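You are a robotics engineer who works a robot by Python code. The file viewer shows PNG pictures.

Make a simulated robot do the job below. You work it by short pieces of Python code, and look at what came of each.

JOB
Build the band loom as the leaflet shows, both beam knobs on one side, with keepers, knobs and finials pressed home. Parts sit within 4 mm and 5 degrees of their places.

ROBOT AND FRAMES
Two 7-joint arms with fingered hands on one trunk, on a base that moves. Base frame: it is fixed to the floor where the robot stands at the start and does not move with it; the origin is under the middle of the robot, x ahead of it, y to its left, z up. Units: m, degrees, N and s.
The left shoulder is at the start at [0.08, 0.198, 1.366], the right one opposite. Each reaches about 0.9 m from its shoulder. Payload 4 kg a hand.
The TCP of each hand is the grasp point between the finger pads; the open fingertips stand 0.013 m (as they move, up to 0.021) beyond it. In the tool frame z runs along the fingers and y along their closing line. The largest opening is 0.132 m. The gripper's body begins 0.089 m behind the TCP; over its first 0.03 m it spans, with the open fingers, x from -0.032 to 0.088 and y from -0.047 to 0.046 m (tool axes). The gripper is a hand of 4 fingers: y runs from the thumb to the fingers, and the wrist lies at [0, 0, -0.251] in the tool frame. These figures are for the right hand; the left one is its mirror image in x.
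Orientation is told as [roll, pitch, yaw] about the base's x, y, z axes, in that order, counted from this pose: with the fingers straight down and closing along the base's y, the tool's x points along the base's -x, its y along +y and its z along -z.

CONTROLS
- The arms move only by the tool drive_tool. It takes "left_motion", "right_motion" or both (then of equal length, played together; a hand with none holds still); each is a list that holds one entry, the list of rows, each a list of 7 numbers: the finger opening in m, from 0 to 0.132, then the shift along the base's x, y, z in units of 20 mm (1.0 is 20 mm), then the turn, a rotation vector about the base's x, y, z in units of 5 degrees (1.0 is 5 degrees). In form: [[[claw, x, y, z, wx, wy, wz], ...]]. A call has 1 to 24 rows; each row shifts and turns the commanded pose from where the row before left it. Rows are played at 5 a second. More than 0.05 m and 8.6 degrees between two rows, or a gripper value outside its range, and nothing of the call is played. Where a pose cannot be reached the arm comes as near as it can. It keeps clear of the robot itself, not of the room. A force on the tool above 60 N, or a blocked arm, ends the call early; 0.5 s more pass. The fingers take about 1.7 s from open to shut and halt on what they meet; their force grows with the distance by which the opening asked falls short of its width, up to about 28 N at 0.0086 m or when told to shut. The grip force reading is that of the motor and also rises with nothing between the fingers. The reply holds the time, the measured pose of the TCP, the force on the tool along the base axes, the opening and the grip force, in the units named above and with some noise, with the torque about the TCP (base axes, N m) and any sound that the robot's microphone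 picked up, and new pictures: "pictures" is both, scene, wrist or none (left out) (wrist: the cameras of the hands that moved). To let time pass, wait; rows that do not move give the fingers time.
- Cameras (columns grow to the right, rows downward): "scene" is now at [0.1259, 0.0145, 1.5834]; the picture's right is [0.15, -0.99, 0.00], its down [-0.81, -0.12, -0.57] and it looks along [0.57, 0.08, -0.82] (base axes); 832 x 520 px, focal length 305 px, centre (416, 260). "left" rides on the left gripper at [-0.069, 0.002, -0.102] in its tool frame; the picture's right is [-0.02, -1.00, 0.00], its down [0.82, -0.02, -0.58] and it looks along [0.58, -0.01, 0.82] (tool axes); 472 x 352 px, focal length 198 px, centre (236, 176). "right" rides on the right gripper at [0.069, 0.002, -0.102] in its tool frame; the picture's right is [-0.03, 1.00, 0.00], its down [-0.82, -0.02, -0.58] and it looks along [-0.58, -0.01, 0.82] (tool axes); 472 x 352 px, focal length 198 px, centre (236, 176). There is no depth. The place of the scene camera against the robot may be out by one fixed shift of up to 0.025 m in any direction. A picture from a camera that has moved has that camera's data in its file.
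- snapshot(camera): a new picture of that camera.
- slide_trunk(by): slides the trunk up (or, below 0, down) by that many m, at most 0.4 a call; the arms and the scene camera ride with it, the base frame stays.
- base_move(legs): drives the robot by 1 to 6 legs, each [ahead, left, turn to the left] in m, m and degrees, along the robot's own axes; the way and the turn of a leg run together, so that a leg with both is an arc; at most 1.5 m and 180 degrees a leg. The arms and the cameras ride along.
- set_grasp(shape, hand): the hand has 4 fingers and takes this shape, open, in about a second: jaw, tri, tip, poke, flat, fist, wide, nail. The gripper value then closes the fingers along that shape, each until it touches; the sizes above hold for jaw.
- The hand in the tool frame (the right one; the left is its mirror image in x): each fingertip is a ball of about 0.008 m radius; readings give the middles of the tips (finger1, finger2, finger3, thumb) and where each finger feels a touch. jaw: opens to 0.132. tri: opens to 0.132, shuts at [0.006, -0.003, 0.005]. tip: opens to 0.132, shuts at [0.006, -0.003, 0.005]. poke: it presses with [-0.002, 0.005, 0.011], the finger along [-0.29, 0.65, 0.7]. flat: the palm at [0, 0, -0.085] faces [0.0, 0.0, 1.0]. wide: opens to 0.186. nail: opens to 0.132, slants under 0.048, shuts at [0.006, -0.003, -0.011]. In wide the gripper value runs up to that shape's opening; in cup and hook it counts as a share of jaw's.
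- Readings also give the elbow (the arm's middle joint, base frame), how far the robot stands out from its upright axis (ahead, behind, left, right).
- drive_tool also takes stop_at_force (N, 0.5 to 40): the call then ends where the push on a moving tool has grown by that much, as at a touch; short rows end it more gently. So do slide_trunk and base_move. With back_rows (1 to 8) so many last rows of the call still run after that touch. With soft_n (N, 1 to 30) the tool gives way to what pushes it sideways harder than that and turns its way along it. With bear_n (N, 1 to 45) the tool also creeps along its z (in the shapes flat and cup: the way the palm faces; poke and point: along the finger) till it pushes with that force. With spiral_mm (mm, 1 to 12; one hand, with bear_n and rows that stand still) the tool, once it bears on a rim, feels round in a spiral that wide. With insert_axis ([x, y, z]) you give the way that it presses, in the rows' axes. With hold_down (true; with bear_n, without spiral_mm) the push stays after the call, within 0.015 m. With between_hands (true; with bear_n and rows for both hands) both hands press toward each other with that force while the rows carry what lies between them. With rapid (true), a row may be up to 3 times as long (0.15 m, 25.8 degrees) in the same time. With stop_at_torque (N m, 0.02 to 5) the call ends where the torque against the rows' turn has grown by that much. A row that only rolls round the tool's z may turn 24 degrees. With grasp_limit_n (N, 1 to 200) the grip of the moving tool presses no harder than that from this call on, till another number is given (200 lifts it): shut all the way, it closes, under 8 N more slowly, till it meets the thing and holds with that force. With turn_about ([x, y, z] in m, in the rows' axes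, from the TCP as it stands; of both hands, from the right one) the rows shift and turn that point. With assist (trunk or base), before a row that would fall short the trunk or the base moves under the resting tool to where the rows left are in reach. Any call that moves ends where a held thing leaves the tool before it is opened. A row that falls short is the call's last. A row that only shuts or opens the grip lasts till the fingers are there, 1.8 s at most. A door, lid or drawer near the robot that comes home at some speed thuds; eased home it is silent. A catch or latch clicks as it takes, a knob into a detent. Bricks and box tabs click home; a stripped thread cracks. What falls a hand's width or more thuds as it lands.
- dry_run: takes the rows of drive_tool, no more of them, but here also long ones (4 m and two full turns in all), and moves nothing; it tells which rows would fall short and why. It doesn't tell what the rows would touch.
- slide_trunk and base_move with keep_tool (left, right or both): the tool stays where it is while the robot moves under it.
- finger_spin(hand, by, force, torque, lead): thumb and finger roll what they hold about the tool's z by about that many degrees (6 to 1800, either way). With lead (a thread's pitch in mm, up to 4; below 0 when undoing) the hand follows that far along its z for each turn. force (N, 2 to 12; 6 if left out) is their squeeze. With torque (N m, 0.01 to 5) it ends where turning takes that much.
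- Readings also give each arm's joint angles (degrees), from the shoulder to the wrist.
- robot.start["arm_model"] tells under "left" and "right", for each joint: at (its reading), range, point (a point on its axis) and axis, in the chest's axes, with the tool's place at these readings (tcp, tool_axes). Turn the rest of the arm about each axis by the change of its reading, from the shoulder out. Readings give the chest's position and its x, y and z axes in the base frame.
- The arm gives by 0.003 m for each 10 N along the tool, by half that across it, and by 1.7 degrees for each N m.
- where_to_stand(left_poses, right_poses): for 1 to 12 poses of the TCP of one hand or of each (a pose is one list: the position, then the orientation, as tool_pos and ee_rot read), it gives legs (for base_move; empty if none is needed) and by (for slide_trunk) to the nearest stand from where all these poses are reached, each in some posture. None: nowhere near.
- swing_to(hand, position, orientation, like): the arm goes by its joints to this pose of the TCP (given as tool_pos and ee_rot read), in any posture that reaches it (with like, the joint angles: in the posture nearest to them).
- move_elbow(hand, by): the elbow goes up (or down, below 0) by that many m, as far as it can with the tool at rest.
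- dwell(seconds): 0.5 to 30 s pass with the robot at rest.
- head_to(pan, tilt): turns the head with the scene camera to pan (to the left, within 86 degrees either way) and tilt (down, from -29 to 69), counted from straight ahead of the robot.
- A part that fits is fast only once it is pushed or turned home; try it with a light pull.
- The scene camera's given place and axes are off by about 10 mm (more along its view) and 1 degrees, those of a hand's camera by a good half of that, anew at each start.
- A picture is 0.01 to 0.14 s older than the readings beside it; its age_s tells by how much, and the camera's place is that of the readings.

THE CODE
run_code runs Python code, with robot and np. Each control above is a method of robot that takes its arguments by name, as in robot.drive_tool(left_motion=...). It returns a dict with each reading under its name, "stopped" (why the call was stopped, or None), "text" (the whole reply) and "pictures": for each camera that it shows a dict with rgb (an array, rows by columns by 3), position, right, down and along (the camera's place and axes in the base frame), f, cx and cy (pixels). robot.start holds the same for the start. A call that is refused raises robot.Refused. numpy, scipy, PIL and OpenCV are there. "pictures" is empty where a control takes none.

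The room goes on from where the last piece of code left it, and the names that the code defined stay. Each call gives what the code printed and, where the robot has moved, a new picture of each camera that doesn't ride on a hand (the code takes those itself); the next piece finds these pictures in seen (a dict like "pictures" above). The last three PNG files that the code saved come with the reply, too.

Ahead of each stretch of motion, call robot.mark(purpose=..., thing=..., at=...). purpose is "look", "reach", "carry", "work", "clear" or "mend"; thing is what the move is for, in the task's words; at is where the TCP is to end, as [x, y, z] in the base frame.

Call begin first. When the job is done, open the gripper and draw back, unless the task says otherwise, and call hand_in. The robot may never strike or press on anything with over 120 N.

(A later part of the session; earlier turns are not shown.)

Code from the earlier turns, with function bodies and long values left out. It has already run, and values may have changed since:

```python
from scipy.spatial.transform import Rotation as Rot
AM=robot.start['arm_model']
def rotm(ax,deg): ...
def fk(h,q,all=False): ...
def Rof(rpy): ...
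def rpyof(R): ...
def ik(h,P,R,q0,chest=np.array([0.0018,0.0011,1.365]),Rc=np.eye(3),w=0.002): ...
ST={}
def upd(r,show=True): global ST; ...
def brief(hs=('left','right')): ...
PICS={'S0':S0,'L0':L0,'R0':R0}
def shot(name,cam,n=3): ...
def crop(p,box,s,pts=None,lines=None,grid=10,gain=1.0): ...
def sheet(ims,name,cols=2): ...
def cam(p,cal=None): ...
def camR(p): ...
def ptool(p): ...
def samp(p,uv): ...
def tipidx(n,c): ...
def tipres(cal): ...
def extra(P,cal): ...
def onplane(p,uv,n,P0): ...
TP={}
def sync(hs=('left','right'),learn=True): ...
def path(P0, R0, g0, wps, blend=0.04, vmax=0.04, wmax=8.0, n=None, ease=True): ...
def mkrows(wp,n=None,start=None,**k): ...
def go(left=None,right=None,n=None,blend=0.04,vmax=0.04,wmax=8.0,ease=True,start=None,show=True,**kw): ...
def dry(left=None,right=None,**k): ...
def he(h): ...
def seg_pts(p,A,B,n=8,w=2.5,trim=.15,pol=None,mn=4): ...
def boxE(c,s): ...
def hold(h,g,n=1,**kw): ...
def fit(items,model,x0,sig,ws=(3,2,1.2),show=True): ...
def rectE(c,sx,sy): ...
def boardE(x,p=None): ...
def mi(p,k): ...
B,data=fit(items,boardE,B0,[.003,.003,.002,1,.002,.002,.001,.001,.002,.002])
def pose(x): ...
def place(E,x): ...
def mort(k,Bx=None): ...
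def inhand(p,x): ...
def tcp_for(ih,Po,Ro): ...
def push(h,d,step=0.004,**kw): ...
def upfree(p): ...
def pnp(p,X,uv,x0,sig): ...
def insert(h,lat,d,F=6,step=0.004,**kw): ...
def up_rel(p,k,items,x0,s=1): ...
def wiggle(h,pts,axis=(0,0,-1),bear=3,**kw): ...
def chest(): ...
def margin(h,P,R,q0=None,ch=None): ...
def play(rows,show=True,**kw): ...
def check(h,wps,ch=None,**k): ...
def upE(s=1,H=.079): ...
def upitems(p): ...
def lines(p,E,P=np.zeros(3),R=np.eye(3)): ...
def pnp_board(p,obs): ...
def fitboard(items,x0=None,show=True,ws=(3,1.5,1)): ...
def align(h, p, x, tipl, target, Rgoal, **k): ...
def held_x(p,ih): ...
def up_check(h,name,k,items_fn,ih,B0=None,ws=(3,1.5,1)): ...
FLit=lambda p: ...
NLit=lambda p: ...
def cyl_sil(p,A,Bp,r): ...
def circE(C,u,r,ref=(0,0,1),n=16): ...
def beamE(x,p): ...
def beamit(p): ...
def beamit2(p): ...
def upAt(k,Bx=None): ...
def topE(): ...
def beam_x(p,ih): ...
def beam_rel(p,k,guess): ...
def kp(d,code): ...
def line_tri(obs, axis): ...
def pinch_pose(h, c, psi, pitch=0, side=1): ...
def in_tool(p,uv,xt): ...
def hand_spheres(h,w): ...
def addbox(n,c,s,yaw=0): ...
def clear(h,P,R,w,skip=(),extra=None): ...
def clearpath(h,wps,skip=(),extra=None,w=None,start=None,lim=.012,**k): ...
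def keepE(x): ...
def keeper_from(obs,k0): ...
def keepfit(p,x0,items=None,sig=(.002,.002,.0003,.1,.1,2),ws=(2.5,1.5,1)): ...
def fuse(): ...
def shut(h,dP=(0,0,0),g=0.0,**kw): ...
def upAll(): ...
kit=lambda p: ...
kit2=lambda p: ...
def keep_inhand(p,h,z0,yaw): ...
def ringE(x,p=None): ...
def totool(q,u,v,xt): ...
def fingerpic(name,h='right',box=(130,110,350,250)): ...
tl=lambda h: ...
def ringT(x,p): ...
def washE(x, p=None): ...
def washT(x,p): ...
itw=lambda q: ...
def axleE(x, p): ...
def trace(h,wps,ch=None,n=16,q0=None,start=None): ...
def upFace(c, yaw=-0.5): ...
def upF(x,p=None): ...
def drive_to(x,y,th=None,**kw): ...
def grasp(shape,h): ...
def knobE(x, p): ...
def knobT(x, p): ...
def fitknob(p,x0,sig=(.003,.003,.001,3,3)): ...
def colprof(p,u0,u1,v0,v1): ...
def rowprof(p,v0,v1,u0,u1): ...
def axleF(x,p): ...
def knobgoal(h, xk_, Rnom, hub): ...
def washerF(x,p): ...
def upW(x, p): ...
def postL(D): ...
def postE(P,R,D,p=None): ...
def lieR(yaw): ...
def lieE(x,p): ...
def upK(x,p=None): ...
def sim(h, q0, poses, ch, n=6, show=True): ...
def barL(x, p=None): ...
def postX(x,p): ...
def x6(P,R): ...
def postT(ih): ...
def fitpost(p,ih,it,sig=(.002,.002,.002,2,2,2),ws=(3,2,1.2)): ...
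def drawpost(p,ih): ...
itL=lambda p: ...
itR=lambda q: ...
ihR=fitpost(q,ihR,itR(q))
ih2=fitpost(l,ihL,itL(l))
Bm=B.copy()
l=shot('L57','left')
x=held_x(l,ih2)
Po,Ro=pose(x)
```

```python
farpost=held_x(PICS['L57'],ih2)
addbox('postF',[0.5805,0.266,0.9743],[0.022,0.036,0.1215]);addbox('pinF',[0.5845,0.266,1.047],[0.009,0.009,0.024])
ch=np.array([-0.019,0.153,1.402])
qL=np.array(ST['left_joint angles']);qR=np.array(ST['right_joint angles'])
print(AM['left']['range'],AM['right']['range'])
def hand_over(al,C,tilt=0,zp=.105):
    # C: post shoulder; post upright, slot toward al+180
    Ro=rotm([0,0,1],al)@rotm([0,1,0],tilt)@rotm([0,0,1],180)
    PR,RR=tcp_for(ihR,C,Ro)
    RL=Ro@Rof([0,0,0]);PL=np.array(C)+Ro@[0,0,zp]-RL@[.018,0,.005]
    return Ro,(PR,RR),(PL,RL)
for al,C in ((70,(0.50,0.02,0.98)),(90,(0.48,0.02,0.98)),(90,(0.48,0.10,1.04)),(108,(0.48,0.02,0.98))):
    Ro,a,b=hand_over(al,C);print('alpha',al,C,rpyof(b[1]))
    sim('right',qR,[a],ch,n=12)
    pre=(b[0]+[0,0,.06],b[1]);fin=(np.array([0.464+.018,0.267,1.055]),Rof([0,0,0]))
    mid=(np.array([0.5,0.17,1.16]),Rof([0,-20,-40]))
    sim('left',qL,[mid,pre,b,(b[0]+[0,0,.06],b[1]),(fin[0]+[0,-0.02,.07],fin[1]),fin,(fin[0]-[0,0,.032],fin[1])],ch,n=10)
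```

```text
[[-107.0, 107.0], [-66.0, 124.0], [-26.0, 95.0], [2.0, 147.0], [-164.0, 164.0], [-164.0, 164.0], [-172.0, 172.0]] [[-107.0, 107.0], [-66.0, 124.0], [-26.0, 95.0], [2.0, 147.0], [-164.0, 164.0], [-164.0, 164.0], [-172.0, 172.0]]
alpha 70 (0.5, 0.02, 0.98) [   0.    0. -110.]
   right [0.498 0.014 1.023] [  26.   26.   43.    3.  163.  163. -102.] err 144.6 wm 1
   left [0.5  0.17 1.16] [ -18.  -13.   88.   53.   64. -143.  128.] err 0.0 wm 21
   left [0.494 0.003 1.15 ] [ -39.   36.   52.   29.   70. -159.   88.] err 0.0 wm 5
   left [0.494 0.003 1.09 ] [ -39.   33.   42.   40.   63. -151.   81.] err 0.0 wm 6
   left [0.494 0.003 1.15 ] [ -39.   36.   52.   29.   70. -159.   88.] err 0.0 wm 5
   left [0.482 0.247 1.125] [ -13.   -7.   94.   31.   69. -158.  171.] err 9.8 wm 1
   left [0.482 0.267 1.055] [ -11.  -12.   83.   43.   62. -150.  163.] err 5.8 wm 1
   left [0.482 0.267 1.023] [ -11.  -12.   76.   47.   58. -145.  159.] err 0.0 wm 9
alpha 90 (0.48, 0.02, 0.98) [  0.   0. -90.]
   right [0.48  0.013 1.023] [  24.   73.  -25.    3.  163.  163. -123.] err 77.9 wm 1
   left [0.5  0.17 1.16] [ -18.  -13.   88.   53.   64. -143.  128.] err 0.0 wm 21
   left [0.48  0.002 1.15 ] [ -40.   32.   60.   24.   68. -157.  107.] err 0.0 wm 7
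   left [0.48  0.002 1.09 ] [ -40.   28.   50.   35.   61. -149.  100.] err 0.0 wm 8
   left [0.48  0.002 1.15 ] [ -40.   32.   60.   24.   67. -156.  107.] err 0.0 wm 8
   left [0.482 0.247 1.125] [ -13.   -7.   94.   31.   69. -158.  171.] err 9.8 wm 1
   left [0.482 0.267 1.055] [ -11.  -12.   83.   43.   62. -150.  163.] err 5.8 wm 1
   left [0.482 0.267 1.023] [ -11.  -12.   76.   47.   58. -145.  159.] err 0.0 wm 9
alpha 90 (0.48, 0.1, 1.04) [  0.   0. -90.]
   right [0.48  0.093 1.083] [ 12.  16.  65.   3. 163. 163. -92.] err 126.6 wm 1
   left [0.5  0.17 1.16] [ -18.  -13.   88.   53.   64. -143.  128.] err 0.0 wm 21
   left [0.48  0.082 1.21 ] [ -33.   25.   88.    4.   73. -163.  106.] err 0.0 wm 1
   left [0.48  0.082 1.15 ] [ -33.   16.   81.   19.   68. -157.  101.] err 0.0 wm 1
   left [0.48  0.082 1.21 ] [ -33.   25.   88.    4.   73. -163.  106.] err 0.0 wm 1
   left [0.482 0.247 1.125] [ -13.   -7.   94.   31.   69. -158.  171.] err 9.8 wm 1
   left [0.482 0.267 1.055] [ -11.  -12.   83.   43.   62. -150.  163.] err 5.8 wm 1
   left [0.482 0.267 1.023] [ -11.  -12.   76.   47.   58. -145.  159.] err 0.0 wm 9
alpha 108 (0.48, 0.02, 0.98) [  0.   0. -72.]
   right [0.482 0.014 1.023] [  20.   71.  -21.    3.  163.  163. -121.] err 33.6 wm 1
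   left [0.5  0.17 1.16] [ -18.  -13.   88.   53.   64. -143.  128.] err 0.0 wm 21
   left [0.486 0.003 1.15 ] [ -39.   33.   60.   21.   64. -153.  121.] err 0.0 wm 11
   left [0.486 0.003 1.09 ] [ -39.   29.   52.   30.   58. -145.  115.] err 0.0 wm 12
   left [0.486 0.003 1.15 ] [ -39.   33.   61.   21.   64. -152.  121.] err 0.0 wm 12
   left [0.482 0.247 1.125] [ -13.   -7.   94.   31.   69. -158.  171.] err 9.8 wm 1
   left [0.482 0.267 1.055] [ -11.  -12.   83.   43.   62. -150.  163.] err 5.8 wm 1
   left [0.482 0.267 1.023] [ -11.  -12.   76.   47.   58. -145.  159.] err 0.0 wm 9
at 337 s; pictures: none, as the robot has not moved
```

```python
for al,C,tilt in ((60,(0.50,0.02,0.98),0),(70,(0.50,0.02,0.98),0),(50,(0.52,0.0,0.98),0),(70,(0.52,0.0,0.98),15),(70,(0.52,0.0,0.98),-15),(60,(0.54,-0.02,0.98),0)):
    Ro,a,b=hand_over(al,C,tilt);print('alpha',al,C,tilt,rpyof(a[1]),rpyof(b[1]))
    for m in ([(np.array([0.60,-0.08,1.08]),Rof([0,-20,55]))],[(np.array([0.60,-0.08,1.08]),Rof([0,-40,45]))]):
        sim('right',qR,m+[a],ch,n=12)
```

```text
alpha 60 (0.5, 0.02, 0.98) 0 [-119.6623  -89.4538  179.4991] [   0.    0. -120.]
   right [ 0.6  -0.08  1.08] [ 12.  18.  46.  55. 144. 142. -24.] err 0.0 wm 20
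   right [0.497 0.014 1.023] [ 22.  23. -12. 108. 163. 163. -51.] err 163.3 wm 1
   right [ 0.6  -0.08  1.08] [ 18.  34. -12. 106. 163. 135.  -7.] err 11.7 wm 1
   right [0.497 0.014 1.023] [ 22.  23. -12. 108. 163. 163. -51.] err 163.3 wm 1
alpha 70 (0.5, 0.02, 0.98) 0 [-119.6623  -89.4538 -170.5009] [   0.    0. -110.]
   right [ 0.6  -0.08  1.08] [ 12.  18.  46.  55. 144. 142. -24.] err 0.0 wm 20
   right [0.498 0.014 1.023] [ 21.  34. -25. 101. 163. 163. -62.] err 150.7 wm 1
   right [ 0.6  -0.08  1.08] [ 18.  34. -12. 106. 163. 135.  -7.] err 11.7 wm 1
   right [0.498 0.014 1.023] [ 21.  34. -25. 101. 163. 163. -62.] err 150.7 wm 1
alpha 50 (0.52, 0.0, 0.98) 0 [-119.6623  -89.4538  169.4991] [   0.    0. -130.]
   right [ 0.6  -0.08  1.08] [ 12.  18.  46.  55. 144. 142. -24.] err 0.0 wm 20
   right [ 0.516 -0.005  1.023] [ 25.  24. -12. 110. 163. 163. -44.] err 176.1 wm 1
   right [ 0.6  -0.08  1.08] [ 18.  34. -12. 106. 163. 135.  -7.] err 11.7 wm 1
   right [ 0.516 -0.005  1.023] [ 25.  24. -12. 110. 163. 163. -44.] err 176.1 wm 1
alpha 70 (0.52, 0.0, 0.98) 15 [ -1.9693 -75.2614  71.8688] [   0.  -15. -110.]
   right [ 0.6  -0.08  1.08] [ 12.  18.  46.  55. 144. 142. -24.] err 0.0 wm 20
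   right [0.522 0.005 1.024] [ 21.  30. -12.  94. 163. 163. -58.] err 104.8 wm 1
   right [ 0.6  -0.08  1.08] [ 18.  34. -12. 106. 163. 135.  -7.] err 11.7 wm 1
   right [0.522 0.005 1.024] [ 21.  30. -12.  94. 163. 163. -58.] err 104.8 wm 1
alpha 70 (0.52, 0.0, 0.98) -15 [-178.4213  -74.7238 -111.8045] [   0.   15. -110.]
   right [ 0.6  -0.08  1.08] [ 12.  18.  46.  55. 144. 142. -24.] err 0.0 wm 20
   right [ 0.514 -0.017  1.02 ] [  31.   72.  -25.    3.  163.  163. -127.] err 150.4 wm 1
   right [ 0.6  -0.08  1.08] [ 18.  34. -12. 106. 163. 135.  -7.] err 11.7 wm 1
   right [ 0.514 -0.017  1.02 ] [  31.   72.  -25.    3.  163.  163. -127.] err 150.4 wm 1
alpha 60 (0.54, -0.02, 0.98) 0 [-119.6623  -89.4538  179.4991] [   0.    0. -120.]
   right [ 0.6  -0.08  1.08] [ 12.  18.  46.  55. 144. 142. -24.] err 0.0 wm 20
   right [ 0.537 -0.026  1.023] [ 25.  32. -12.  91. 163. 163. -59.] err 161.2 wm 1
   right [ 0.6  -0.08  1.08] [ 18.  34. -12. 106. 163. 135.  -7.] err 11.7 wm 1
   right [ 0.537 -0.026  1.023] [ 25.  32. -12.  91. 163. 163. -59.] err 161.2 wm 1
at 337 s; pictures: none, as the robot has not moved
```

```python
for h in ('right',):
    for k in ('point','axis','at'): print(k,np.round(AM[h][k],3))
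rng=np.random.default_rng(0)
def allik(h,P,R,ch,N=40):
    lo,hi=np.array(AM[h]['range']).T;out=[]
    for i in range(N):
        q,e=ik(h,P,R,lo+(hi-lo)*rng.random(7),np.array(ch))
        if e<.5: out.append(q)
    return sorted(out,key=lambda q:q[4])
for al,C,tilt in ((70,(0.50,0.02,0.98),0),(108,(0.48,0.04,0.98),0),(90,(0.48,0.04,0.98),30)):
    Ro,a,b=hand_over(al,C,tilt);print(al,C,tilt)
    for q in allik('right',*a,ch): print(q.round(),(fk('right',q,True)[2][3]+ch).round(2))
```

```text
point [[ 0.078 -0.198  0.1  ]
 [ 0.079 -0.198  0.   ]
 [-0.032 -0.264 -0.107]
 [ 0.064 -0.207 -0.238]
 [ 0.152 -0.154 -0.224]
 [ 0.31  -0.061 -0.126]
 [ 0.31  -0.061 -0.196]]
axis [[ 0.001  0.    -1.   ]
 [ 0.509 -0.861  0.   ]
 [ 0.509 -0.861  0.   ]
 [ 0.509 -0.861  0.   ]
 [ 0.76   0.45   0.47 ]
 [ 0.594  0.631 -0.499]
 [ 0.001  0.    -1.   ]]
at [-30.62 -50.23  78.61  89.58 106.13 163.53  46.76]
70 (0.5, 0.02, 0.98) 0
[  27.   -1.   24.   61. -131.  119.  -48.] [ 0.14 -0.09  1.09]
[  27.   -1.   23.   61. -131.  119.  -47.] [ 0.14 -0.09  1.09]
[  27.    1.   18.   65. -131.  119.  -47.] [ 0.14 -0.09  1.09]
[  27.    4.   13.   69. -131.  119.  -46.] [ 0.14 -0.09  1.08]
[  27.   22.  -24.   89. -131.  119.  -44.] [ 0.14 -0.09  1.08]
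[  27.   12.   -6.   80. -131.  119.  -44.] [ 0.14 -0.09  1.08]
[  27.   13.   -6.   80. -131.  119.  -44.] [ 0.14 -0.09  1.08]
[  27.   18.  -16.   85. -131.  119.  -44.] [ 0.14 -0.09  1.08]
[  27.  -11.   70.    6.  127. -118. -165.] [ 0.18 -0.1   1.18]
[  27.  -12.   66.   14.  128. -119. -162.] [ 0.17 -0.1   1.17]
[  27.  -11.   55.   30.  129. -119. -157.] [ 0.16 -0.09  1.14]
[  27.  -10.   51.   34.  129. -119. -155.] [ 0.16 -0.09  1.13]
[  27.  -10.   51.   35.  129. -119. -155.] [ 0.16 -0.09  1.13]
[  27.    6.    8.   72.  130. -119. -144.] [ 0.14 -0.09  1.08]
[  27.   12.   -4.   79.  130. -119. -143.] [ 0.14 -0.09  1.08]
108 (0.48, 0.04, 0.98) 0
90 (0.48, 0.04, 0.98) 30
[  16.  -10.   87.    3.   99. -121. -155.] [ 0.2  -0.08  1.23]
[  16.   -4.   47.   55.  113. -137. -129.] [ 0.18 -0.08  1.14]
[  16.   -2.   42.   60.  115. -139. -127.] [ 0.18 -0.08  1.13]
[  16.    9.   16.   80.  120. -144. -118.] [ 0.19 -0.08  1.1 ]
[  16.   10.   14.   81.  120. -144. -117.] [ 0.19 -0.08  1.1 ]
[  16.   11.   13.   82.  121. -144. -117.] [ 0.19 -0.08  1.1 ]
[  16.   13.    9.   84.  121. -144. -116.] [ 0.19 -0.08  1.1 ]
[  16.   16.    2.   88.  122. -145. -115.] [ 0.19 -0.08  1.09]
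[  16.   30.  -25.  102.  122. -145. -115.] [ 0.19 -0.08  1.09]
[  16.   30.  -25.  102.  122. -145. -115.] [ 0.19 -0.08  1.09]
[  16.   20.   -7.   93.  122. -145. -115.] [ 0.19 -0.08  1.09]
at 337 s; pictures: none, as the robot has not moved
```

```python
def simq(h,q0,poses,ch,n=8):
    q=np.array(q0,float);lo,hi=np.array(AM[h]['range']).T
    Pp,Rp=fk(h,q);Pp=Pp+ch;worst=0;mm=99;jump=0
    for P,R in poses:
        for t in np.linspace(0,1,n+1)[1:]:
            Rt=Rot.from_rotvec(Rot.from_matrix(R@Rp.T).as_rotvec()*t).as_matrix()@Rp
            q1,e=ik(h,Pp+(np.array(P)-Pp)*t,Rt,q,np.array(ch),np.eye(3));jump=max(jump,abs(q1-q).max());q=q1;worst=max(worst,e);mm=min(mm,np.minimum(q-lo,hi-q)[4:].min())
        Pp,Rp=np.array(P),R
    return q,worst,mm,jump
for C in ((0.56,0.0,1.0),(0.58,0.04,1.06),(0.58,-0.04,1.0)):
  for tilt in (0,20,35):
    for al in (0,15,30,45):
        Ro,a,b=hand_over(al,C,tilt)
        q,w,mm,j=simq('right',qR,[a],ch,n=10)
        if w<1: print(C,'tilt',tilt,'al',al,q.round(),round(w,1),round(mm),round(j),'elbow',(fk('right',q,True)[2][3]+ch).round(2))
```

```text
(0.56, 0.0, 1.0) tilt 35 al 0 [ -8.  -8.  15. 111. 151.  74.  77.] 0.0 1 21 elbow [ 0.09 -0.04  1.07]
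(0.58, 0.04, 1.06) tilt 35 al 0 [-14. -10.  35. 100. 143.  84.  78.] 0.0 5 19 elbow [ 0.13 -0.03  1.1 ]
at 337 s; pictures: none, as the robot has not moved
```

```python
for ch in (np.array([0.041,0.153,1.41]),np.array([0.0,0.125,1.41]),np.array([-0.02,0.153,1.41])):
  for al,C,tilt in ((135,(0.62,-0.02,1.09),90),(120,(0.61,-0.04,1.07),75),(150,(0.63,0.0,1.09),90)):
    Ro,a,b=hand_over(al,np.array(C)+[ch[0]-.041,0,0],tilt,zp=.100);print('chest',ch,'alpha',al,C,tilt,rpyof(a[1]).round(),rpyof(b[1]).round())
    sim('right',qR,[a],ch,n=6)
    pre=(b[0]-b[1][:,2]*.06,b[1]);fin=(np.array([0.464+.018,0.267,1.05]),Rof([0,0,0]))
    sim('left',qL,[pre,b,(np.array([0.48,0.2,1.13]),Rof([0,-40,-20])),fin,(fin[0]-[0,0,.032],fin[1])],ch,n=6)
```

```text
solution.py:74: UserWarning: Gimbal lock detected. Setting third angle to zero since it is not possible to uniquely determine all angles.
chest [0.041 0.153 1.41 ] alpha 135 (0.62, -0.02, 1.09) 90 [ -0.  -0. 135.] [-45. -90.   0.]
   right [0.589 0.011 1.097] [ -7.   3.  83.  28. 120. 148. -99.] err 0.0 wm 16
   left [0.503 0.097 1.108] [-20. -25.   8. 118.  76. -31.  32.] err 0.0 wm 40
   left [0.546 0.054 1.108] [-25. -17.  11. 108.  66. -27.  40.] err 0.0 wm 90
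   left [0.48 0.2  1.13] [ -24.  -38.   58.  115.   36. -117.  132.] err 0.0 wm 40
   left [0.482 0.267 1.05 ] [ -13.  -30.   88.   56.   64. -153.  167.] err 0.0 wm 5
   left [0.482 0.267 1.018] [ -13.  -28.   80.   60.   60. -147.  162.] err 0.0 wm 6
chest [0.041 0.153 1.41 ] alpha 120 (0.61, -0.04, 1.07) 75 [ -0. -15. 120.] [  0. -75. -60.]
   right [ 0.59  -0.005  1.088] [  2.  11.  75.  22. 128. 155. -93.] err 0.0 wm 9
   left [0.533 0.094 1.13 ] [ -9. -21.  31. 106.  78. -76.  60.] err 0.0 wm 58
   left [0.562 0.044 1.115] [-17. -14.  29.  98.  71. -67.  59.] err 0.0 wm 88
   left [0.48 0.2  1.13] [ -24.  -40.   60.  114.   36. -116.  132.] err 0.0 wm 40
   left [0.482 0.267 1.05 ] [ -13.  -30.   89.   55.   63. -152.  166.] err 0.0 wm 6
   left [0.482 0.267 1.018] [ -13.  -28.   81.   60.   59. -146.  162.] err 0.0 wm 6
chest [0.041 0.153 1.41 ] alpha 150 (0.63, 0.0, 1.09) 90 [ -0.  -0. 150.] [-30. -90.   0.]
   right [0.593 0.022 1.097] [  -8.    4.   83.   24.  122.  145. -110.] err 0.0 wm 19
   left [0.487 0.082 1.108] [-44. -33.  18. 114. -53. -18. 152.] err 0.0 wm 20
   left [0.539 0.052 1.108] [-40. -26.  25. 101. -43. -17. 140.] err 0.0 wm 23
   left [0.48 0.2  1.13] [ -24.  -51.   73.  106.   31. -107.  128.] err 0.0 wm 44
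   left [0.482 0.267 1.05 ] [ -13.  -32.   94.   50.   59. -146.  162.] err 0.0 wm 10
   left [0.482 0.267 1.018] [ -13.  -31.   87.   54.   55. -141.  158.] err 0.0 wm 11
chest [0.    0.125 1.41 ] alpha 135 (0.62, -0.02, 1.09) 90 [ -0.  -0. 135.] [-45. -90.   0.]
   right [0.548 0.011 1.097] [-10.   4.  81.  28. 120. 148. -96.] err 0.0 wm 16
   left [0.462 0.097 1.108] [-13. -26.   7. 119.  84. -39.  29.] err 0.0 wm 42
   left [0.505 0.054 1.108] [-20. -18.   9. 111.  74. -32.  35.] err 0.0 wm 82
   left [0.48 0.2  1.13] [ -15.  -31.   56.  110.   43. -118.  126.] err 0.0 wm 46
   left [0.482 0.267 1.05 ] [  -8.  -18.   80.   52.   65. -154.  163.] err 0.0 wm 9
   left [0.482 0.267 1.018] [  -8.  -16.   72.   57.   60. -148.  158.] err 0.0 wm 10
chest [0.    0.125 1.41 ] alpha 120 (0.61, -0.04, 1.07) 75 [ -0. -15. 120.] [  0. -75. -60.]
   right [ 0.549 -0.005  1.088] [ -1.  11.  74.  24. 129. 155. -90.] err 0.0 wm 9
   left [0.492 0.094 1.13 ] [ -4. -21.  31. 107.  83. -81.  60.] err 0.0 wm 60
   left [0.521 0.044 1.115] [-12. -14.  28.  99.  75. -71.  58.] err 0.0 wm 82
   left [0.48 0.2  1.13] [ -15.  -32.   58.  109.   42. -117.  126.] err 0.0 wm 46
   left [0.482 0.267 1.05 ] [  -8.  -18.   81.   51.   64. -153.  162.] err 0.0 wm 10
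   left [0.482 0.267 1.018] [  -8.  -17.   73.   56.   60. -147.  157.] err 0.0 wm 11
chest [0.    0.125 1.41 ] alpha 150 (0.63, 0.0, 1.09) 90 [ -0.  -0. 150.] [-30. -90.   0.]
   right [0.552 0.022 1.097] [ -11.    5.   81.   24.  122.  145. -107.] err 0.0 wm 19
   left [0.446 0.082 1.108] [-37. -38.  21. 114. -44. -12. 140.] err 0.0 wm 31
   left [0.498 0.052 1.108] [-36. -33.  32.  99. -32. -11. 127.] err 0.0 wm 35
   left [0.48 0.2  1.13] [ -15.  -49.   79.   95.   36. -104.  118.] err 0.0 wm 54
   left [0.482 0.267 1.05 ] [  -8.  -22.   93.   38.   54. -141.  152.] err 0.0 wm 20
   left [0.482 0.267 1.018] [  -8.  -22.   88.   41.   51. -135.  148.] err 0.0 wm 20
chest [-0.02   0.153  1.41 ] alpha 135 (0.62, -0.02, 1.09) 90 [ -0.  -0. 135.] [-45. -90.   0.]
   right [0.528 0.011 1.097] [ -7.   3.  83.  28. 120. 148. -99.] err 0.0 wm 16
   left [0.442 0.097 1.108] [-20. -25.   8. 118.  76. -31.  32.] err 0.0 wm 40
   left [0.485 0.054 1.108] [-25. -17.  11. 108.  66. -27.  40.] err 0.0 wm 90
   left [0.48 0.2  1.13] [ -19.  -25.   56.  105.   40. -117.  129.] err 0.0 wm 43
   left [0.482 0.267 1.05 ] [ -11.  -10.   76.   49.   64. -152.  165.] err 0.0 wm 7
   left [0.482 0.267 1.018] [ -11.   -9.   68.   53.   59. -146.  160.] err 0.0 wm 8
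chest [-0.02   0.153  1.41 ] alpha 120 (0.61, -0.04, 1.07) 75 [ -0. -15. 120.] [  0. -75. -60.]
   right [ 0.529 -0.005  1.088] [  2.  11.  75.  22. 128. 155. -93.] err 0.0 wm 9
   left [0.472 0.094 1.13 ] [ -9. -21.  31. 106.  78. -76.  60.] err 0.0 wm 58
   left [0.501 0.044 1.115] [-17. -14.  29.  98.  71. -67.  59.] err 0.0 wm 88
   left [0.48 0.2  1.13] [ -19.  -27.   58.  103.   39. -115.  128.] err 0.0 wm 44
   left [0.482 0.267 1.05 ] [ -11.  -11.   77.   47.   62. -151.  163.] err 0.0 wm 9
   left [0.482 0.267 1.018] [ -11.  -10.   70.   52.   58. -145.  159.] err 0.0 wm 9
chest [-0.02   0.153  1.41 ] alpha 150 (0.63, 0.0, 1.09) 90 [ -0.  -0. 150.] [-30. -90.   0.]
   right [0.532 0.022 1.097] [  -8.    4.   83.   24.  122.  145. -110.] err 0.0 wm 19
   left [0.426 0.082 1.108] [-44. -33.  18. 114. -53. -18. 152.] err 0.0 wm 20
   left [0.478 0.052 1.108] [-40. -26.  25. 101. -43. -17. 140.] err 0.0 wm 23
   left [0.48 0.2  1.13] [ -19.  -37.   72.   94.   35. -108.  124.] err 0.0 wm 48
   left [0.482 0.267 1.05 ] [ -11.  -13.   85.   39.   56. -143.  158.] err 0.0 wm 14
   left [0.482 0.267 1.018] [ -11.  -13.   79.   42.   52. -138.  154.] err 0.0 wm 15
at 337 s; pictures: none, as the robot has not moved
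```

```python
robot.mark(purpose='clear',thing='slotted post',at=[0.574,0.264,1.105])
r=play({'left':[[0.045,0,0,0.05,0,0,0],[0.06,0,0,0.1,0,0,0],[0.062,0,0,0.1,0,0,0]]})
print(tl('left'))
if not tl('left'):
    r=robot.slide_trunk(by=0.148);upd(r);sync(learn=False)
    l=shot('L58','left');crop(l,(0,0,472,352),2,grid=0).save('h.png')
```

```text
t 337.9 stopped: None base [0.0384, 0.1563, -0.3] chest [0.0407, 0.1521, 1.2611]
  left [0.5722, 0.2658, 0.9552] [14.3, -81.6, -15.1] F [0.2, -0.4, 0.2] T [0.01, 0.02, 0.01] w 0.0553 g 0.1 q [-21.7, -35.7, 27.3, 112.0, -36.4, -35.1, 141.2]
   exact left [0.5742 0.2642 0.9575] [ 14.01 -81.77 -14.95]
   > right_touch: [[0.0175, 0.0183, 0.004], [-0.0183, 0.0177, 0.0044], [-0.0178, -0.0169, 0.0043], [0.018, -0.0179, 0.004]]
   > stops so far: 2
None
t 340.2 stopped: None base [0.0384, 0.1563, -0.3] chest [0.0421, 0.1534, 1.4077]
  left [0.5736, 0.2649, 1.1026] [14.3, -81.6, -15.1] F [0.3, -0.7, 1.3] T [0.0, -0.02, -0.01] w 0.0623 g 0.1 q [-21.7, -36.1, 28.2, 111.8, -36.2, -35.3, 141.1]
  right [0.6836, -0.1204, 1.1028] [0.0, -0.1, 108.8] F [0.7, 0.6, -1.1] T [0.01, -0.01, -0.03] w 0.0325 g 28.1 q [7.4, 35.0, 50.1, 23.7, 126.5, 139.3, -79.9]
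at 340 s; pictures: scene, h.png
```

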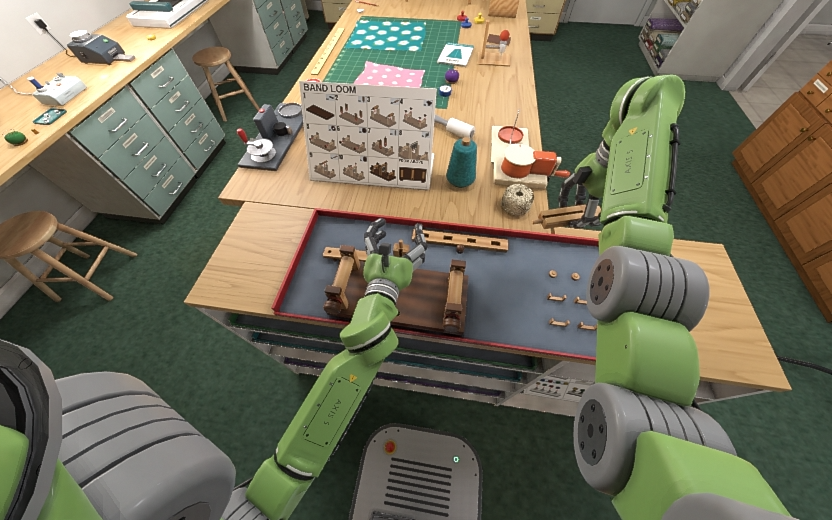

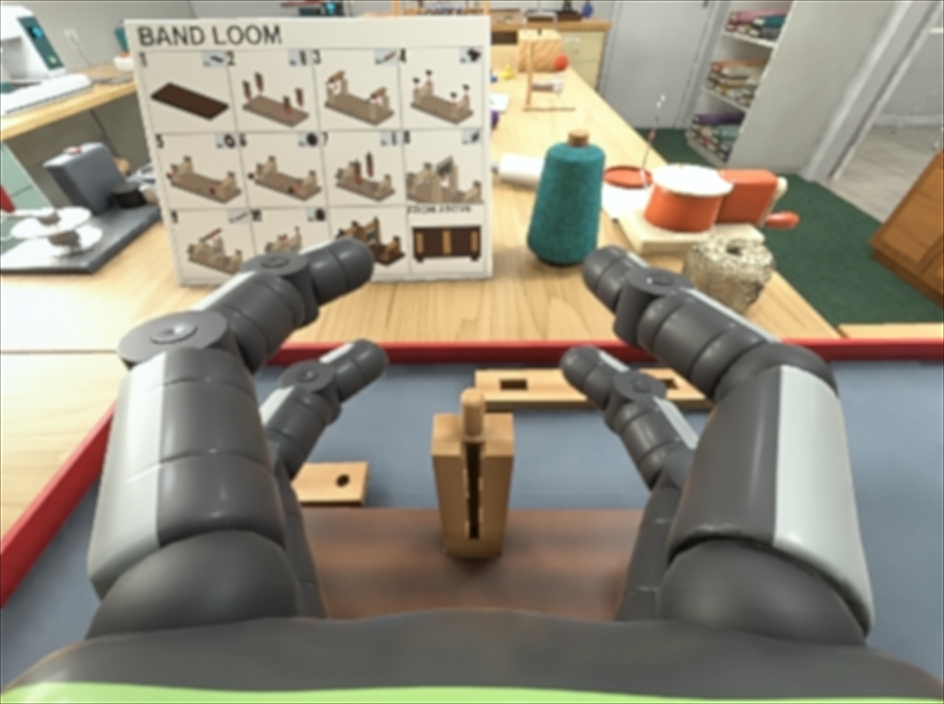

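```python
fuse()
Ro,a,b=hand_over(120,(0.605,-0.035,1.075),77,zp=.100)
pre=(b[0]-b[1][:,2]*.072,b[1])
print(a[0],rpyof(a[1]),b[0],rpyof(b[1]),pre[0])
wl=[(np.array([0.545,0.20,1.135]),Rof([0,-79,-25]),None),(pre[0],pre[1],0.06)]
wr=[(a[0],a[1],None)]
rows=mkrows({'left':wl,'right':wr});print(len(rows['left']))
rows2=mkrows({'left':[(b[0],b[1],0.056)]},start={'left':pre});n2=len(rows2['left'])
F=lambda R_:[[list(map(float,x)) for x in R_]]
d=robot.dry_run(left_motion=F(rows['left']+rows2['left']),right_motion=F(rows['right']+[[0,0,0,0,0,0,0]]*n2));print(d['text'])
clearpath('left',wl,w=.062,lim=.04);clearpath('right',wr,w=.033,lim=.04)
```

```text
[0.5848 0.0003 1.0911] [ -0.2741 -13.2685 120.4884] [0.5559 0.0501 1.1162] [  0. -77. -60.] [0.5208 0.1109 1.1324]
9
every row is in reach
left fingertips at the last pose, as now bent (base frame): [[0.593, 0.063, 1.133], [0.589, 0.07, 1.097], [0.522, 0.03, 1.097], [0.526, 0.024, 1.134]]
right fingertips at the last pose, as now bent (base frame): [[0.573, -0.026, 1.084], [0.555, 0.004, 1.091], [0.594, 0.027, 1.092], [0.612, -0.003, 1.084]]
clearance left {'pinF': 31.0}
clearance right {}
at 340 s; pictures: scene
```

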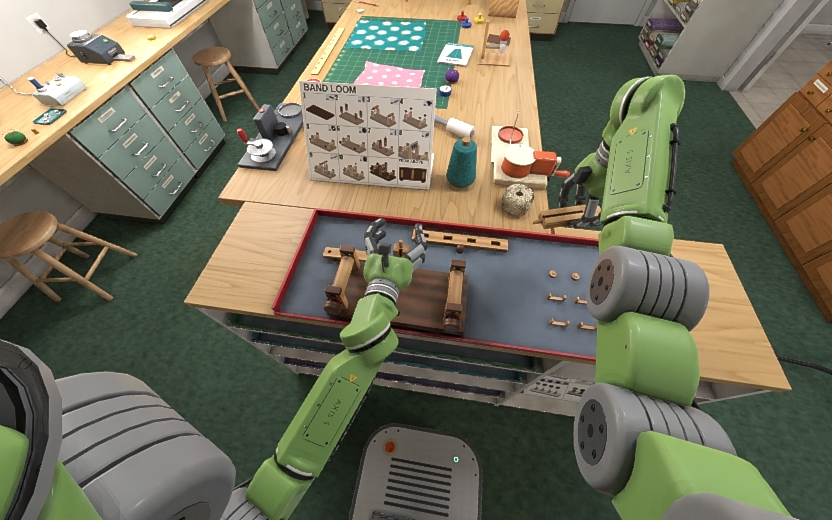

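```python
def roll_rows(st,rows,sub=4):
    P,R=st;out=[]
    for x in rows:
        for k in range(sub):
            P=P+np.array(x[1:4])*.02/sub;R=Rot.from_rotvec(np.radians(np.array(x[4:])*5/sub)).as_matrix()@R;out.append((P,R,x[0]))
    return out
def postdist(X,r,Po,Ro):
    Y=(X-Po)@Ro;ds=[]
    for c,hs in (([0,0,.0608],[.011,.018,.0608]),([-.004,0,.133],[.0045,.0045,.012]),([0,0,-.009],[.006,.012,.009])):
        q=abs(Y-c)-hs;ds.append((np.linalg.norm(np.maximum(q,0),axis=1)+np.minimum(q.max(1),0)-r).min())
    return min(ds)
def hh(L,R_):
    A=hand_spheres('left',L[2]);Bq=hand_spheres('right',max(R_[2],.033));X=A[:,:3]@L[1].T+L[0];Y=Bq[:,:3]@R_[1].T+R_[0]
    return (np.linalg.norm(X[:,None]-Y[None],axis=2)-A[:,3:]-Bq[:,3][None]).min(),postdist(X,A[:,3],R_[0]+R_[1]@ihR[0],R_[1]@ihR[1])
ds=np.array([hh(L,R_) for L,R_ in zip(roll_rows(TP['left'],rows['left']),roll_rows(TP['right'],rows['right']))]);print(ds.min(0), hh((b[0],b[1],.056),(a[0],a[1],0)))
if ds.min()>.01:
    robot.mark(purpose='carry',thing='slotted post',at=[float(v) for v in a[0]])
    r=play(rows)
    l=shot('L59','left');q=shot('R85','right');s=shot('S26','scene')
    xp=held_x(q,ihR)
    sheet([crop(l,(136,80,336,260),5,lines=lines(l,postX(xp,l))),crop(q,(0,0,472,352),2,lines=drawpost(q,ihR),grid=0)],'h.png')
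```

```text
[0.0916 0.035 ] (np.float64(0.02051696061755455), np.float64(0.010000000000000005))
t 342.8 stopped: None base [0.0384, 0.1563, -0.3] chest [0.0414, 0.1531, 1.4104]
  left [0.52, 0.1112, 1.1324] [-0.8, -77.1, -59.3] F [0.2, 0.1, 0.3] T [0.02, -0.02, -0.02] w 0.0608 g 0.0 q [-5.0, -29.5, 39.3, 103.0, 83.4, -76.0, 54.8]
  right [0.583, -0.0003, 1.091] [-0.4, -13.4, 120.4] F [-0.2, 0.3, 0.2] T [0.0, -0.02, 0.01] w 0.0325 g 27.9 q [0.6, 7.1, 80.1, 21.8, 127.7, 153.8, -91.5]
   exact left [0.521  0.1118 1.1342] [ -0.88 -77.18 -59.23]
   exact right [ 0.5847 -0.0002  1.0915] [ -0.47 -13.34 120.45]
   > right_touch: [[0.0175, 0.0177, 0.0043], [-0.0181, 0.0173, 0.0045], [-0.0181, -0.0176, 0.0046], [0.0179, -0.0183, 0.0036]]
   > stops so far: 2
at 343 s; pictures: scene, h.png
```

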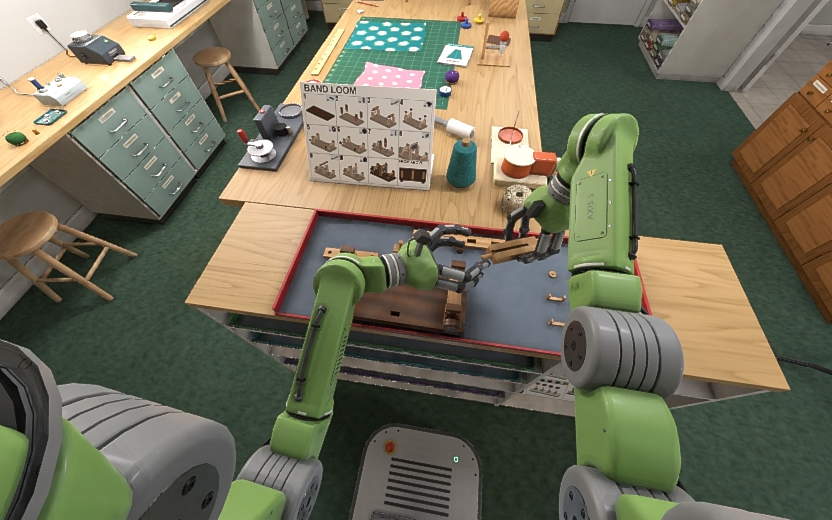

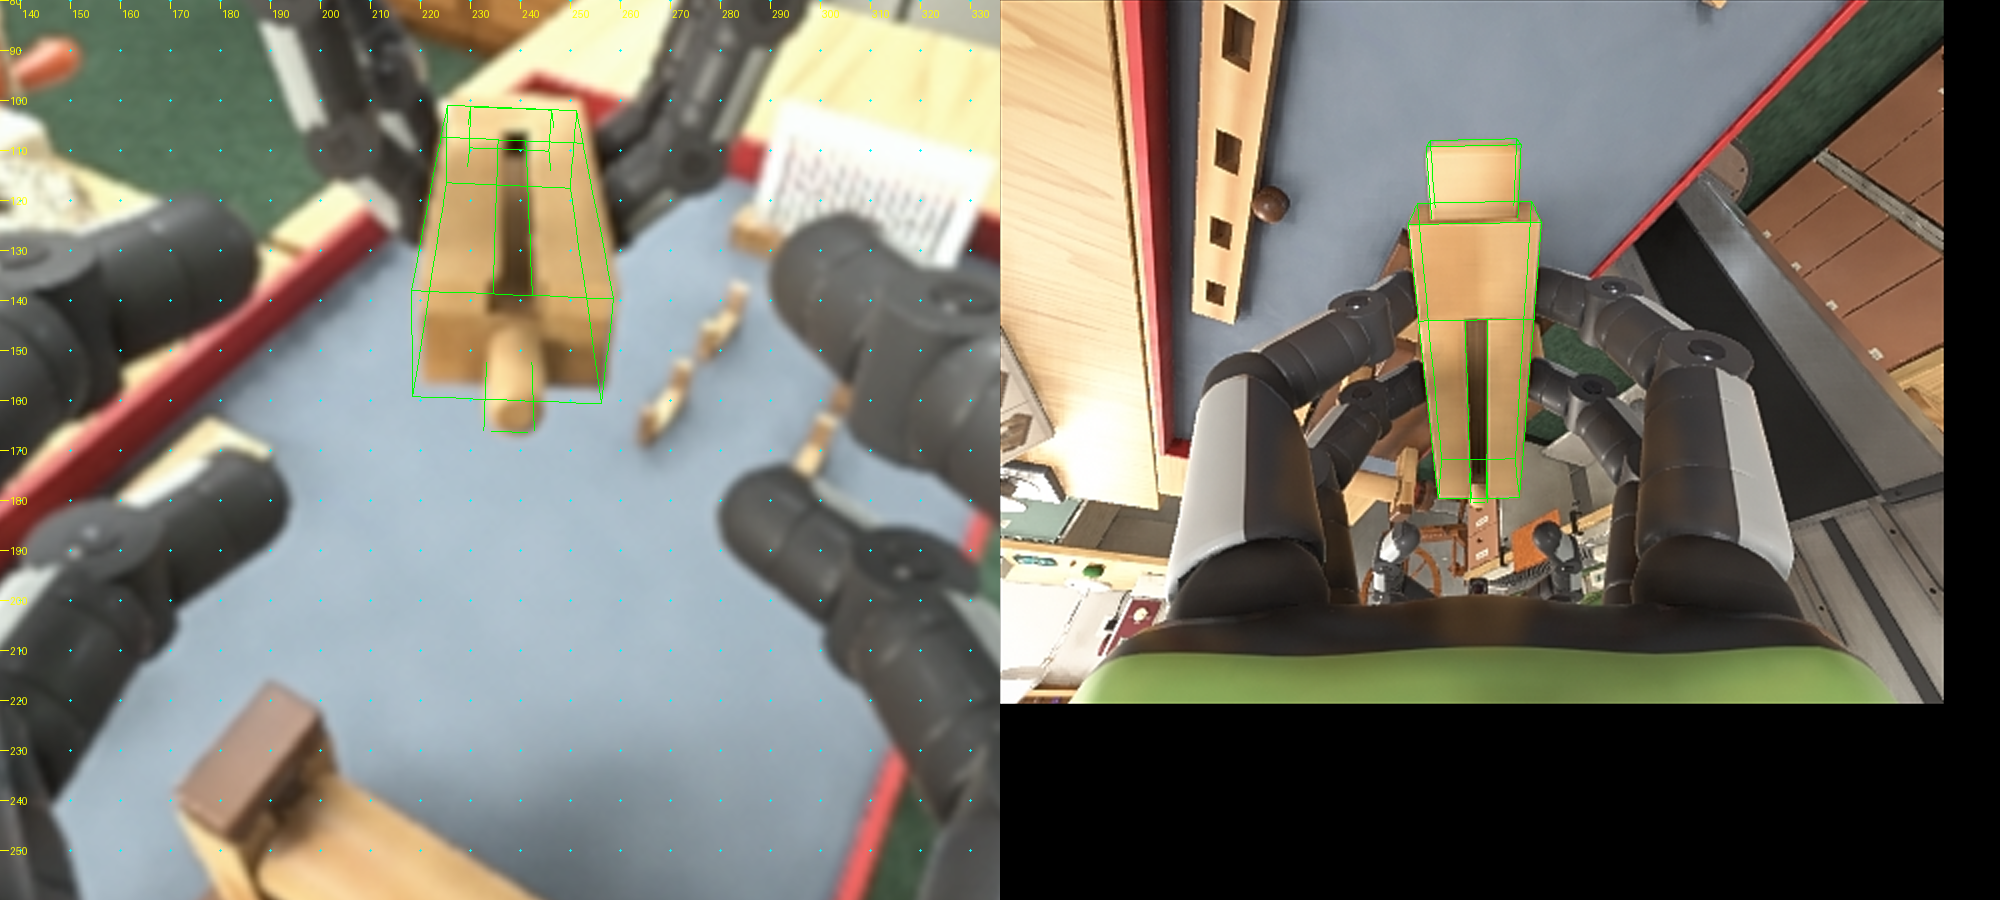

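```python
l=PICS['L59'];l8=PICS['L58']
sheet([crop(l,(205,90,275,175),10),crop(l8,(200,190,270,285),9,lines=lines(l8,postX(farpost,l8))),crop(l8,(200,190,270,285),9,gain=1.4)],'z.png',3)
s=PICS['S26'];crop(s,(440,205,580,305),10,lines=lines(s,postX(xp,s))).save('z2.png')
```

```text
at 343 s; pictures: z2.png
```

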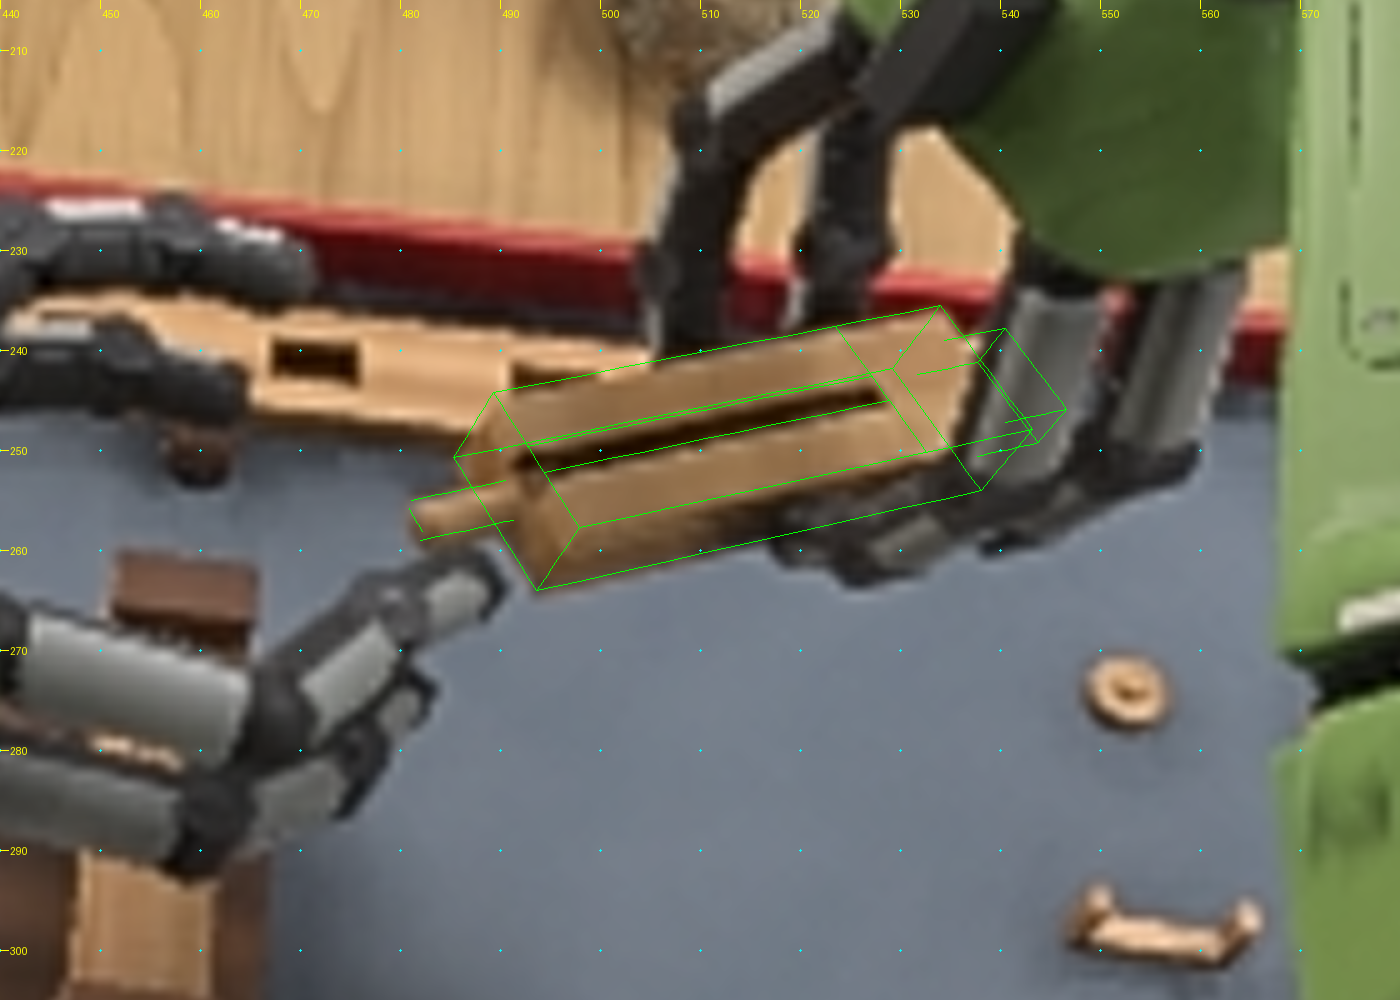

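View z.png

```text
The path z.png is not an absolute path, it should start with `/`. Maybe you meant /z.png?
```

```python
sheet([crop(l,(205,90,275,175),9),crop(l8,(200,190,270,285),9,lines=lines(l8,postX(farpost,l8))),crop(l8,(200,190,270,285),9,gain=1.4)],'z3.png',3)
import os;print(os.getcwd())
```

```text
/workdir/runs/start0
at 343 s; pictures: z3.png
```

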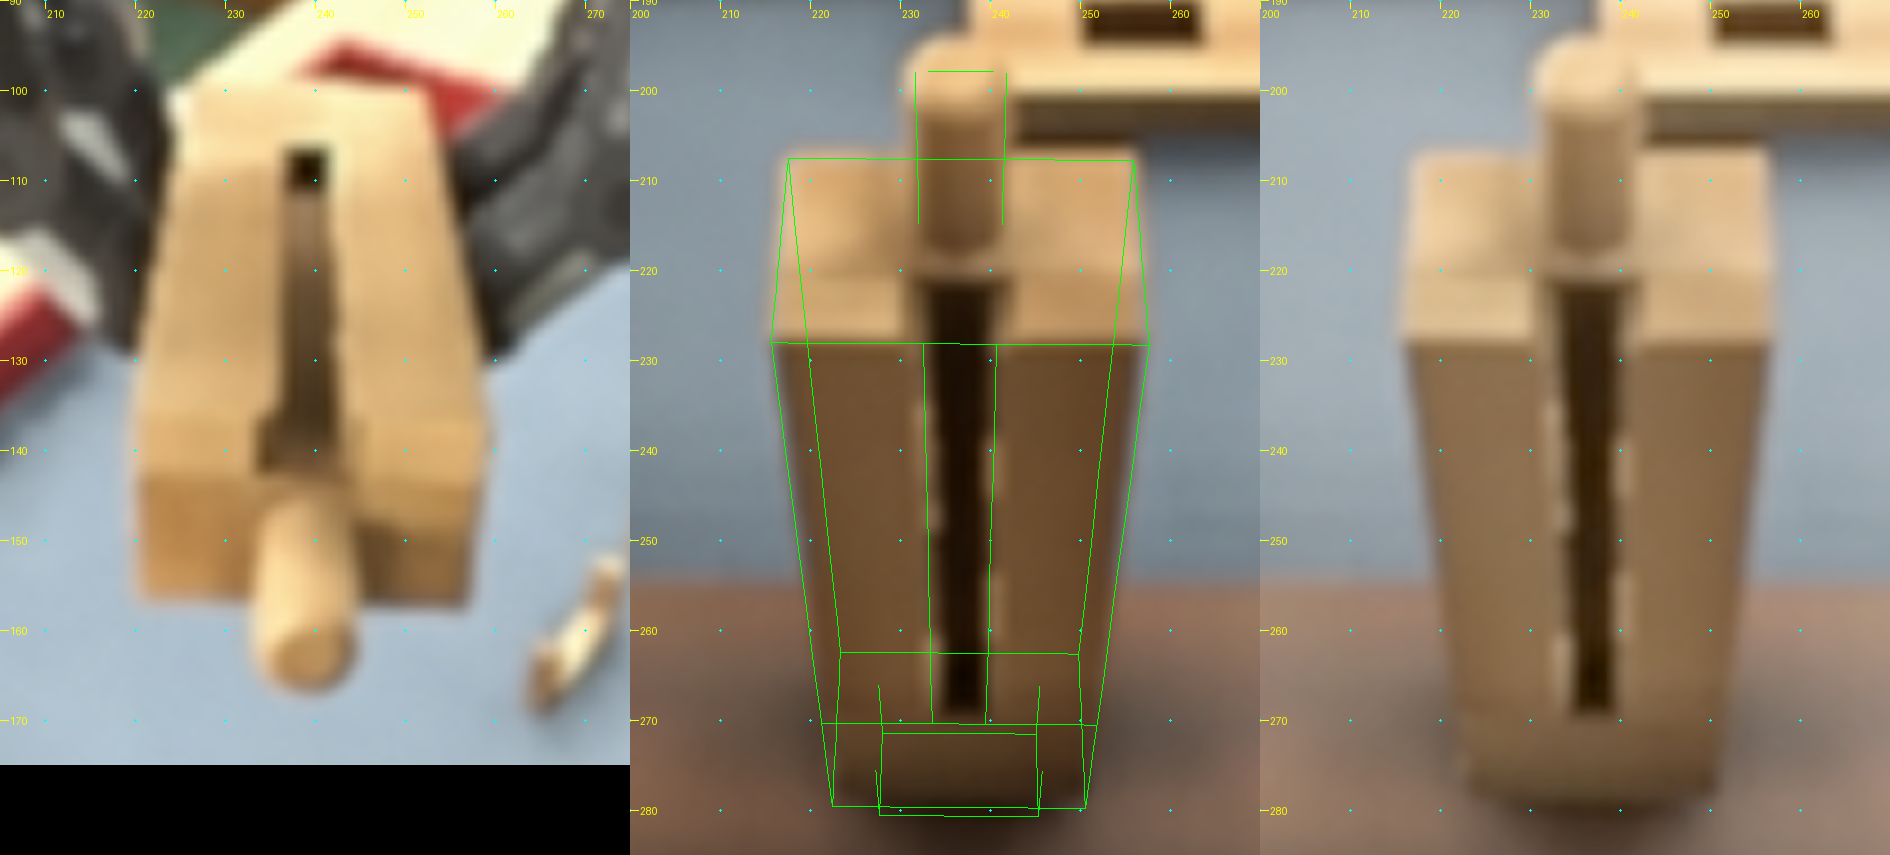

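```python
l=PICS['L59']
x0=xp.copy();x0[:3]+=camR(l)@[0.0009,-0.0018,0]
x1,dd=fit([(l,0,.3,.95),(l,1,.3,.95),(l,10,.05,.3),(l,10,.72,.95),(l,13,.1,.9),(l,14,.1,.9),(l,6,.42,.58),(l,23,.4,.9),(l,24,.4,.9)],postX,x0,[.002,.002,.002,1,1,1],ws=(2,1.5,1))
print(x1-xp)
crop(l,(205,90,275,175),10,lines=lines(l,postX(x1,l))).save('z4.png')
Po,Ro1=pose(x1)
RL=Ro1@Rof([0,0,0]);PL=Po+Ro1@[0,0,.100]-RL@[.018,0,.005]
print(PL,rpyof(RL),'now',ptool(l)[0],rpyof(ptool(l)[1]), 'in tool',ptool(l)[1].T@(PL-ptool(l)[0]))
```

```text
fit [  0.6058  -0.0377   1.0763 -39.5757 -69.2923 -50.1634] 
 sd [0.0007 0.0009 0.0006 0.4463 0.4063 0.4451] 
 res [(0, -0.36), (1, 0.49), (10, -0.13), (10, 0.02), (13, 0.53), (14, -0.37), (6, -0.1), (24, -0.09)]
[ 0.0009 -0.0022  0.001   0.3762  0.1215  0.4343]
[0.5561 0.0468 1.118 ] [  0.3901 -76.6988 -59.958 ] now [0.521  0.1118 1.1342] [ -0.8835 -77.1794 -59.2322] in tool [-0.0006 -0.0019  0.0756]
at 343 s; pictures: z4.png
```

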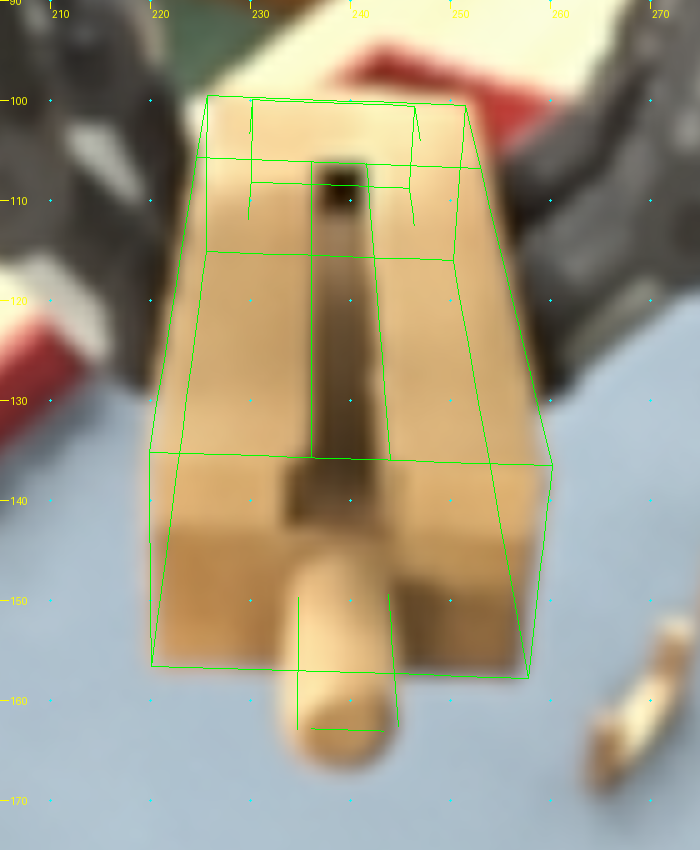

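```python
TP['left']=ptool(l)
PLt=PL+Ro1@[-.001,0,0]
robot.mark(purpose='reach',thing='slotted post',at=[float(v) for v in PLt])
r=go(left=[(PLt-RL[:,2]*.035,RL,0.056),(PLt,RL,0.05)],n=5,blend=.015,show=False)
print(r['stopped'],tl('left'),TP['left'][0]-PLt)
if not r['short'] and not tl('left'):
    r=hold('left',0.0,1);brief(['right'])
    print(ST['left_fingertips'])
    l=shot('L60','left');q=shot('R86','right')
    sheet([crop(l,(136,60,336,260),4,lines=lines(l,postX(x1,l))),crop(q,(136,120,336,320),4,lines=drawpost(q,ihR))],'h.png')
```

```text
None None [-0.0022 -0.0003  0.0005]
t 349.2 stopped: None base [0.0384, 0.1563, -0.3] chest [0.0416, 0.153, 1.4104]
  left [0.5552, 0.045, 1.1166] [-0.3, -76.6, -59.4] F [-0.6, -1.1, -1.7] T [-0.04, 0.01, -0.03] w 0.008 g 28.2 q [-16.5, -20.6, 37.4, 93.7, 72.0, -63.1, 55.0]
   exact left [0.5544 0.0452 1.1181] [ -0.3  -76.69 -59.31]
   > left_mean force: [0.19, -0.96, -0.26]
   > left_touch: [-, [0.0185, 0.019, 0.0039], [0.0179, -0.0171, 0.0052], -]
   > right_mean force: [-0.21, 1.11, -0.39]
   > right_touch: [[0.0174, 0.0179, 0.0037], [-0.0175, 0.0176, 0.0049], [-0.0181, -0.0182, 0.0049], [0.0183, -0.0175, 0.0039]]
   > stops so far: 2
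t 349.2 stopped: None base [0.0384, 0.1563, -0.3] chest [0.0416, 0.153, 1.4104]
  right [0.583, -0.0002, 1.0912] [-0.5, -13.4, 120.3] F [0.0, 2.0, 0.5] T [0.02, 0.01, -0.06] w 0.0322 g 28.2 q [0.6, 7.1, 80.2, 21.8, 127.7, 153.9, -91.4]
[[-0.0183, 0.0065, 0.0054], [0.0175, 0.0236, 0.0057], [0.0176, -0.0207, 0.0048], [-0.0197, -0.0026, 0.0031]]
at 350 s; pictures: scene, h.png
```

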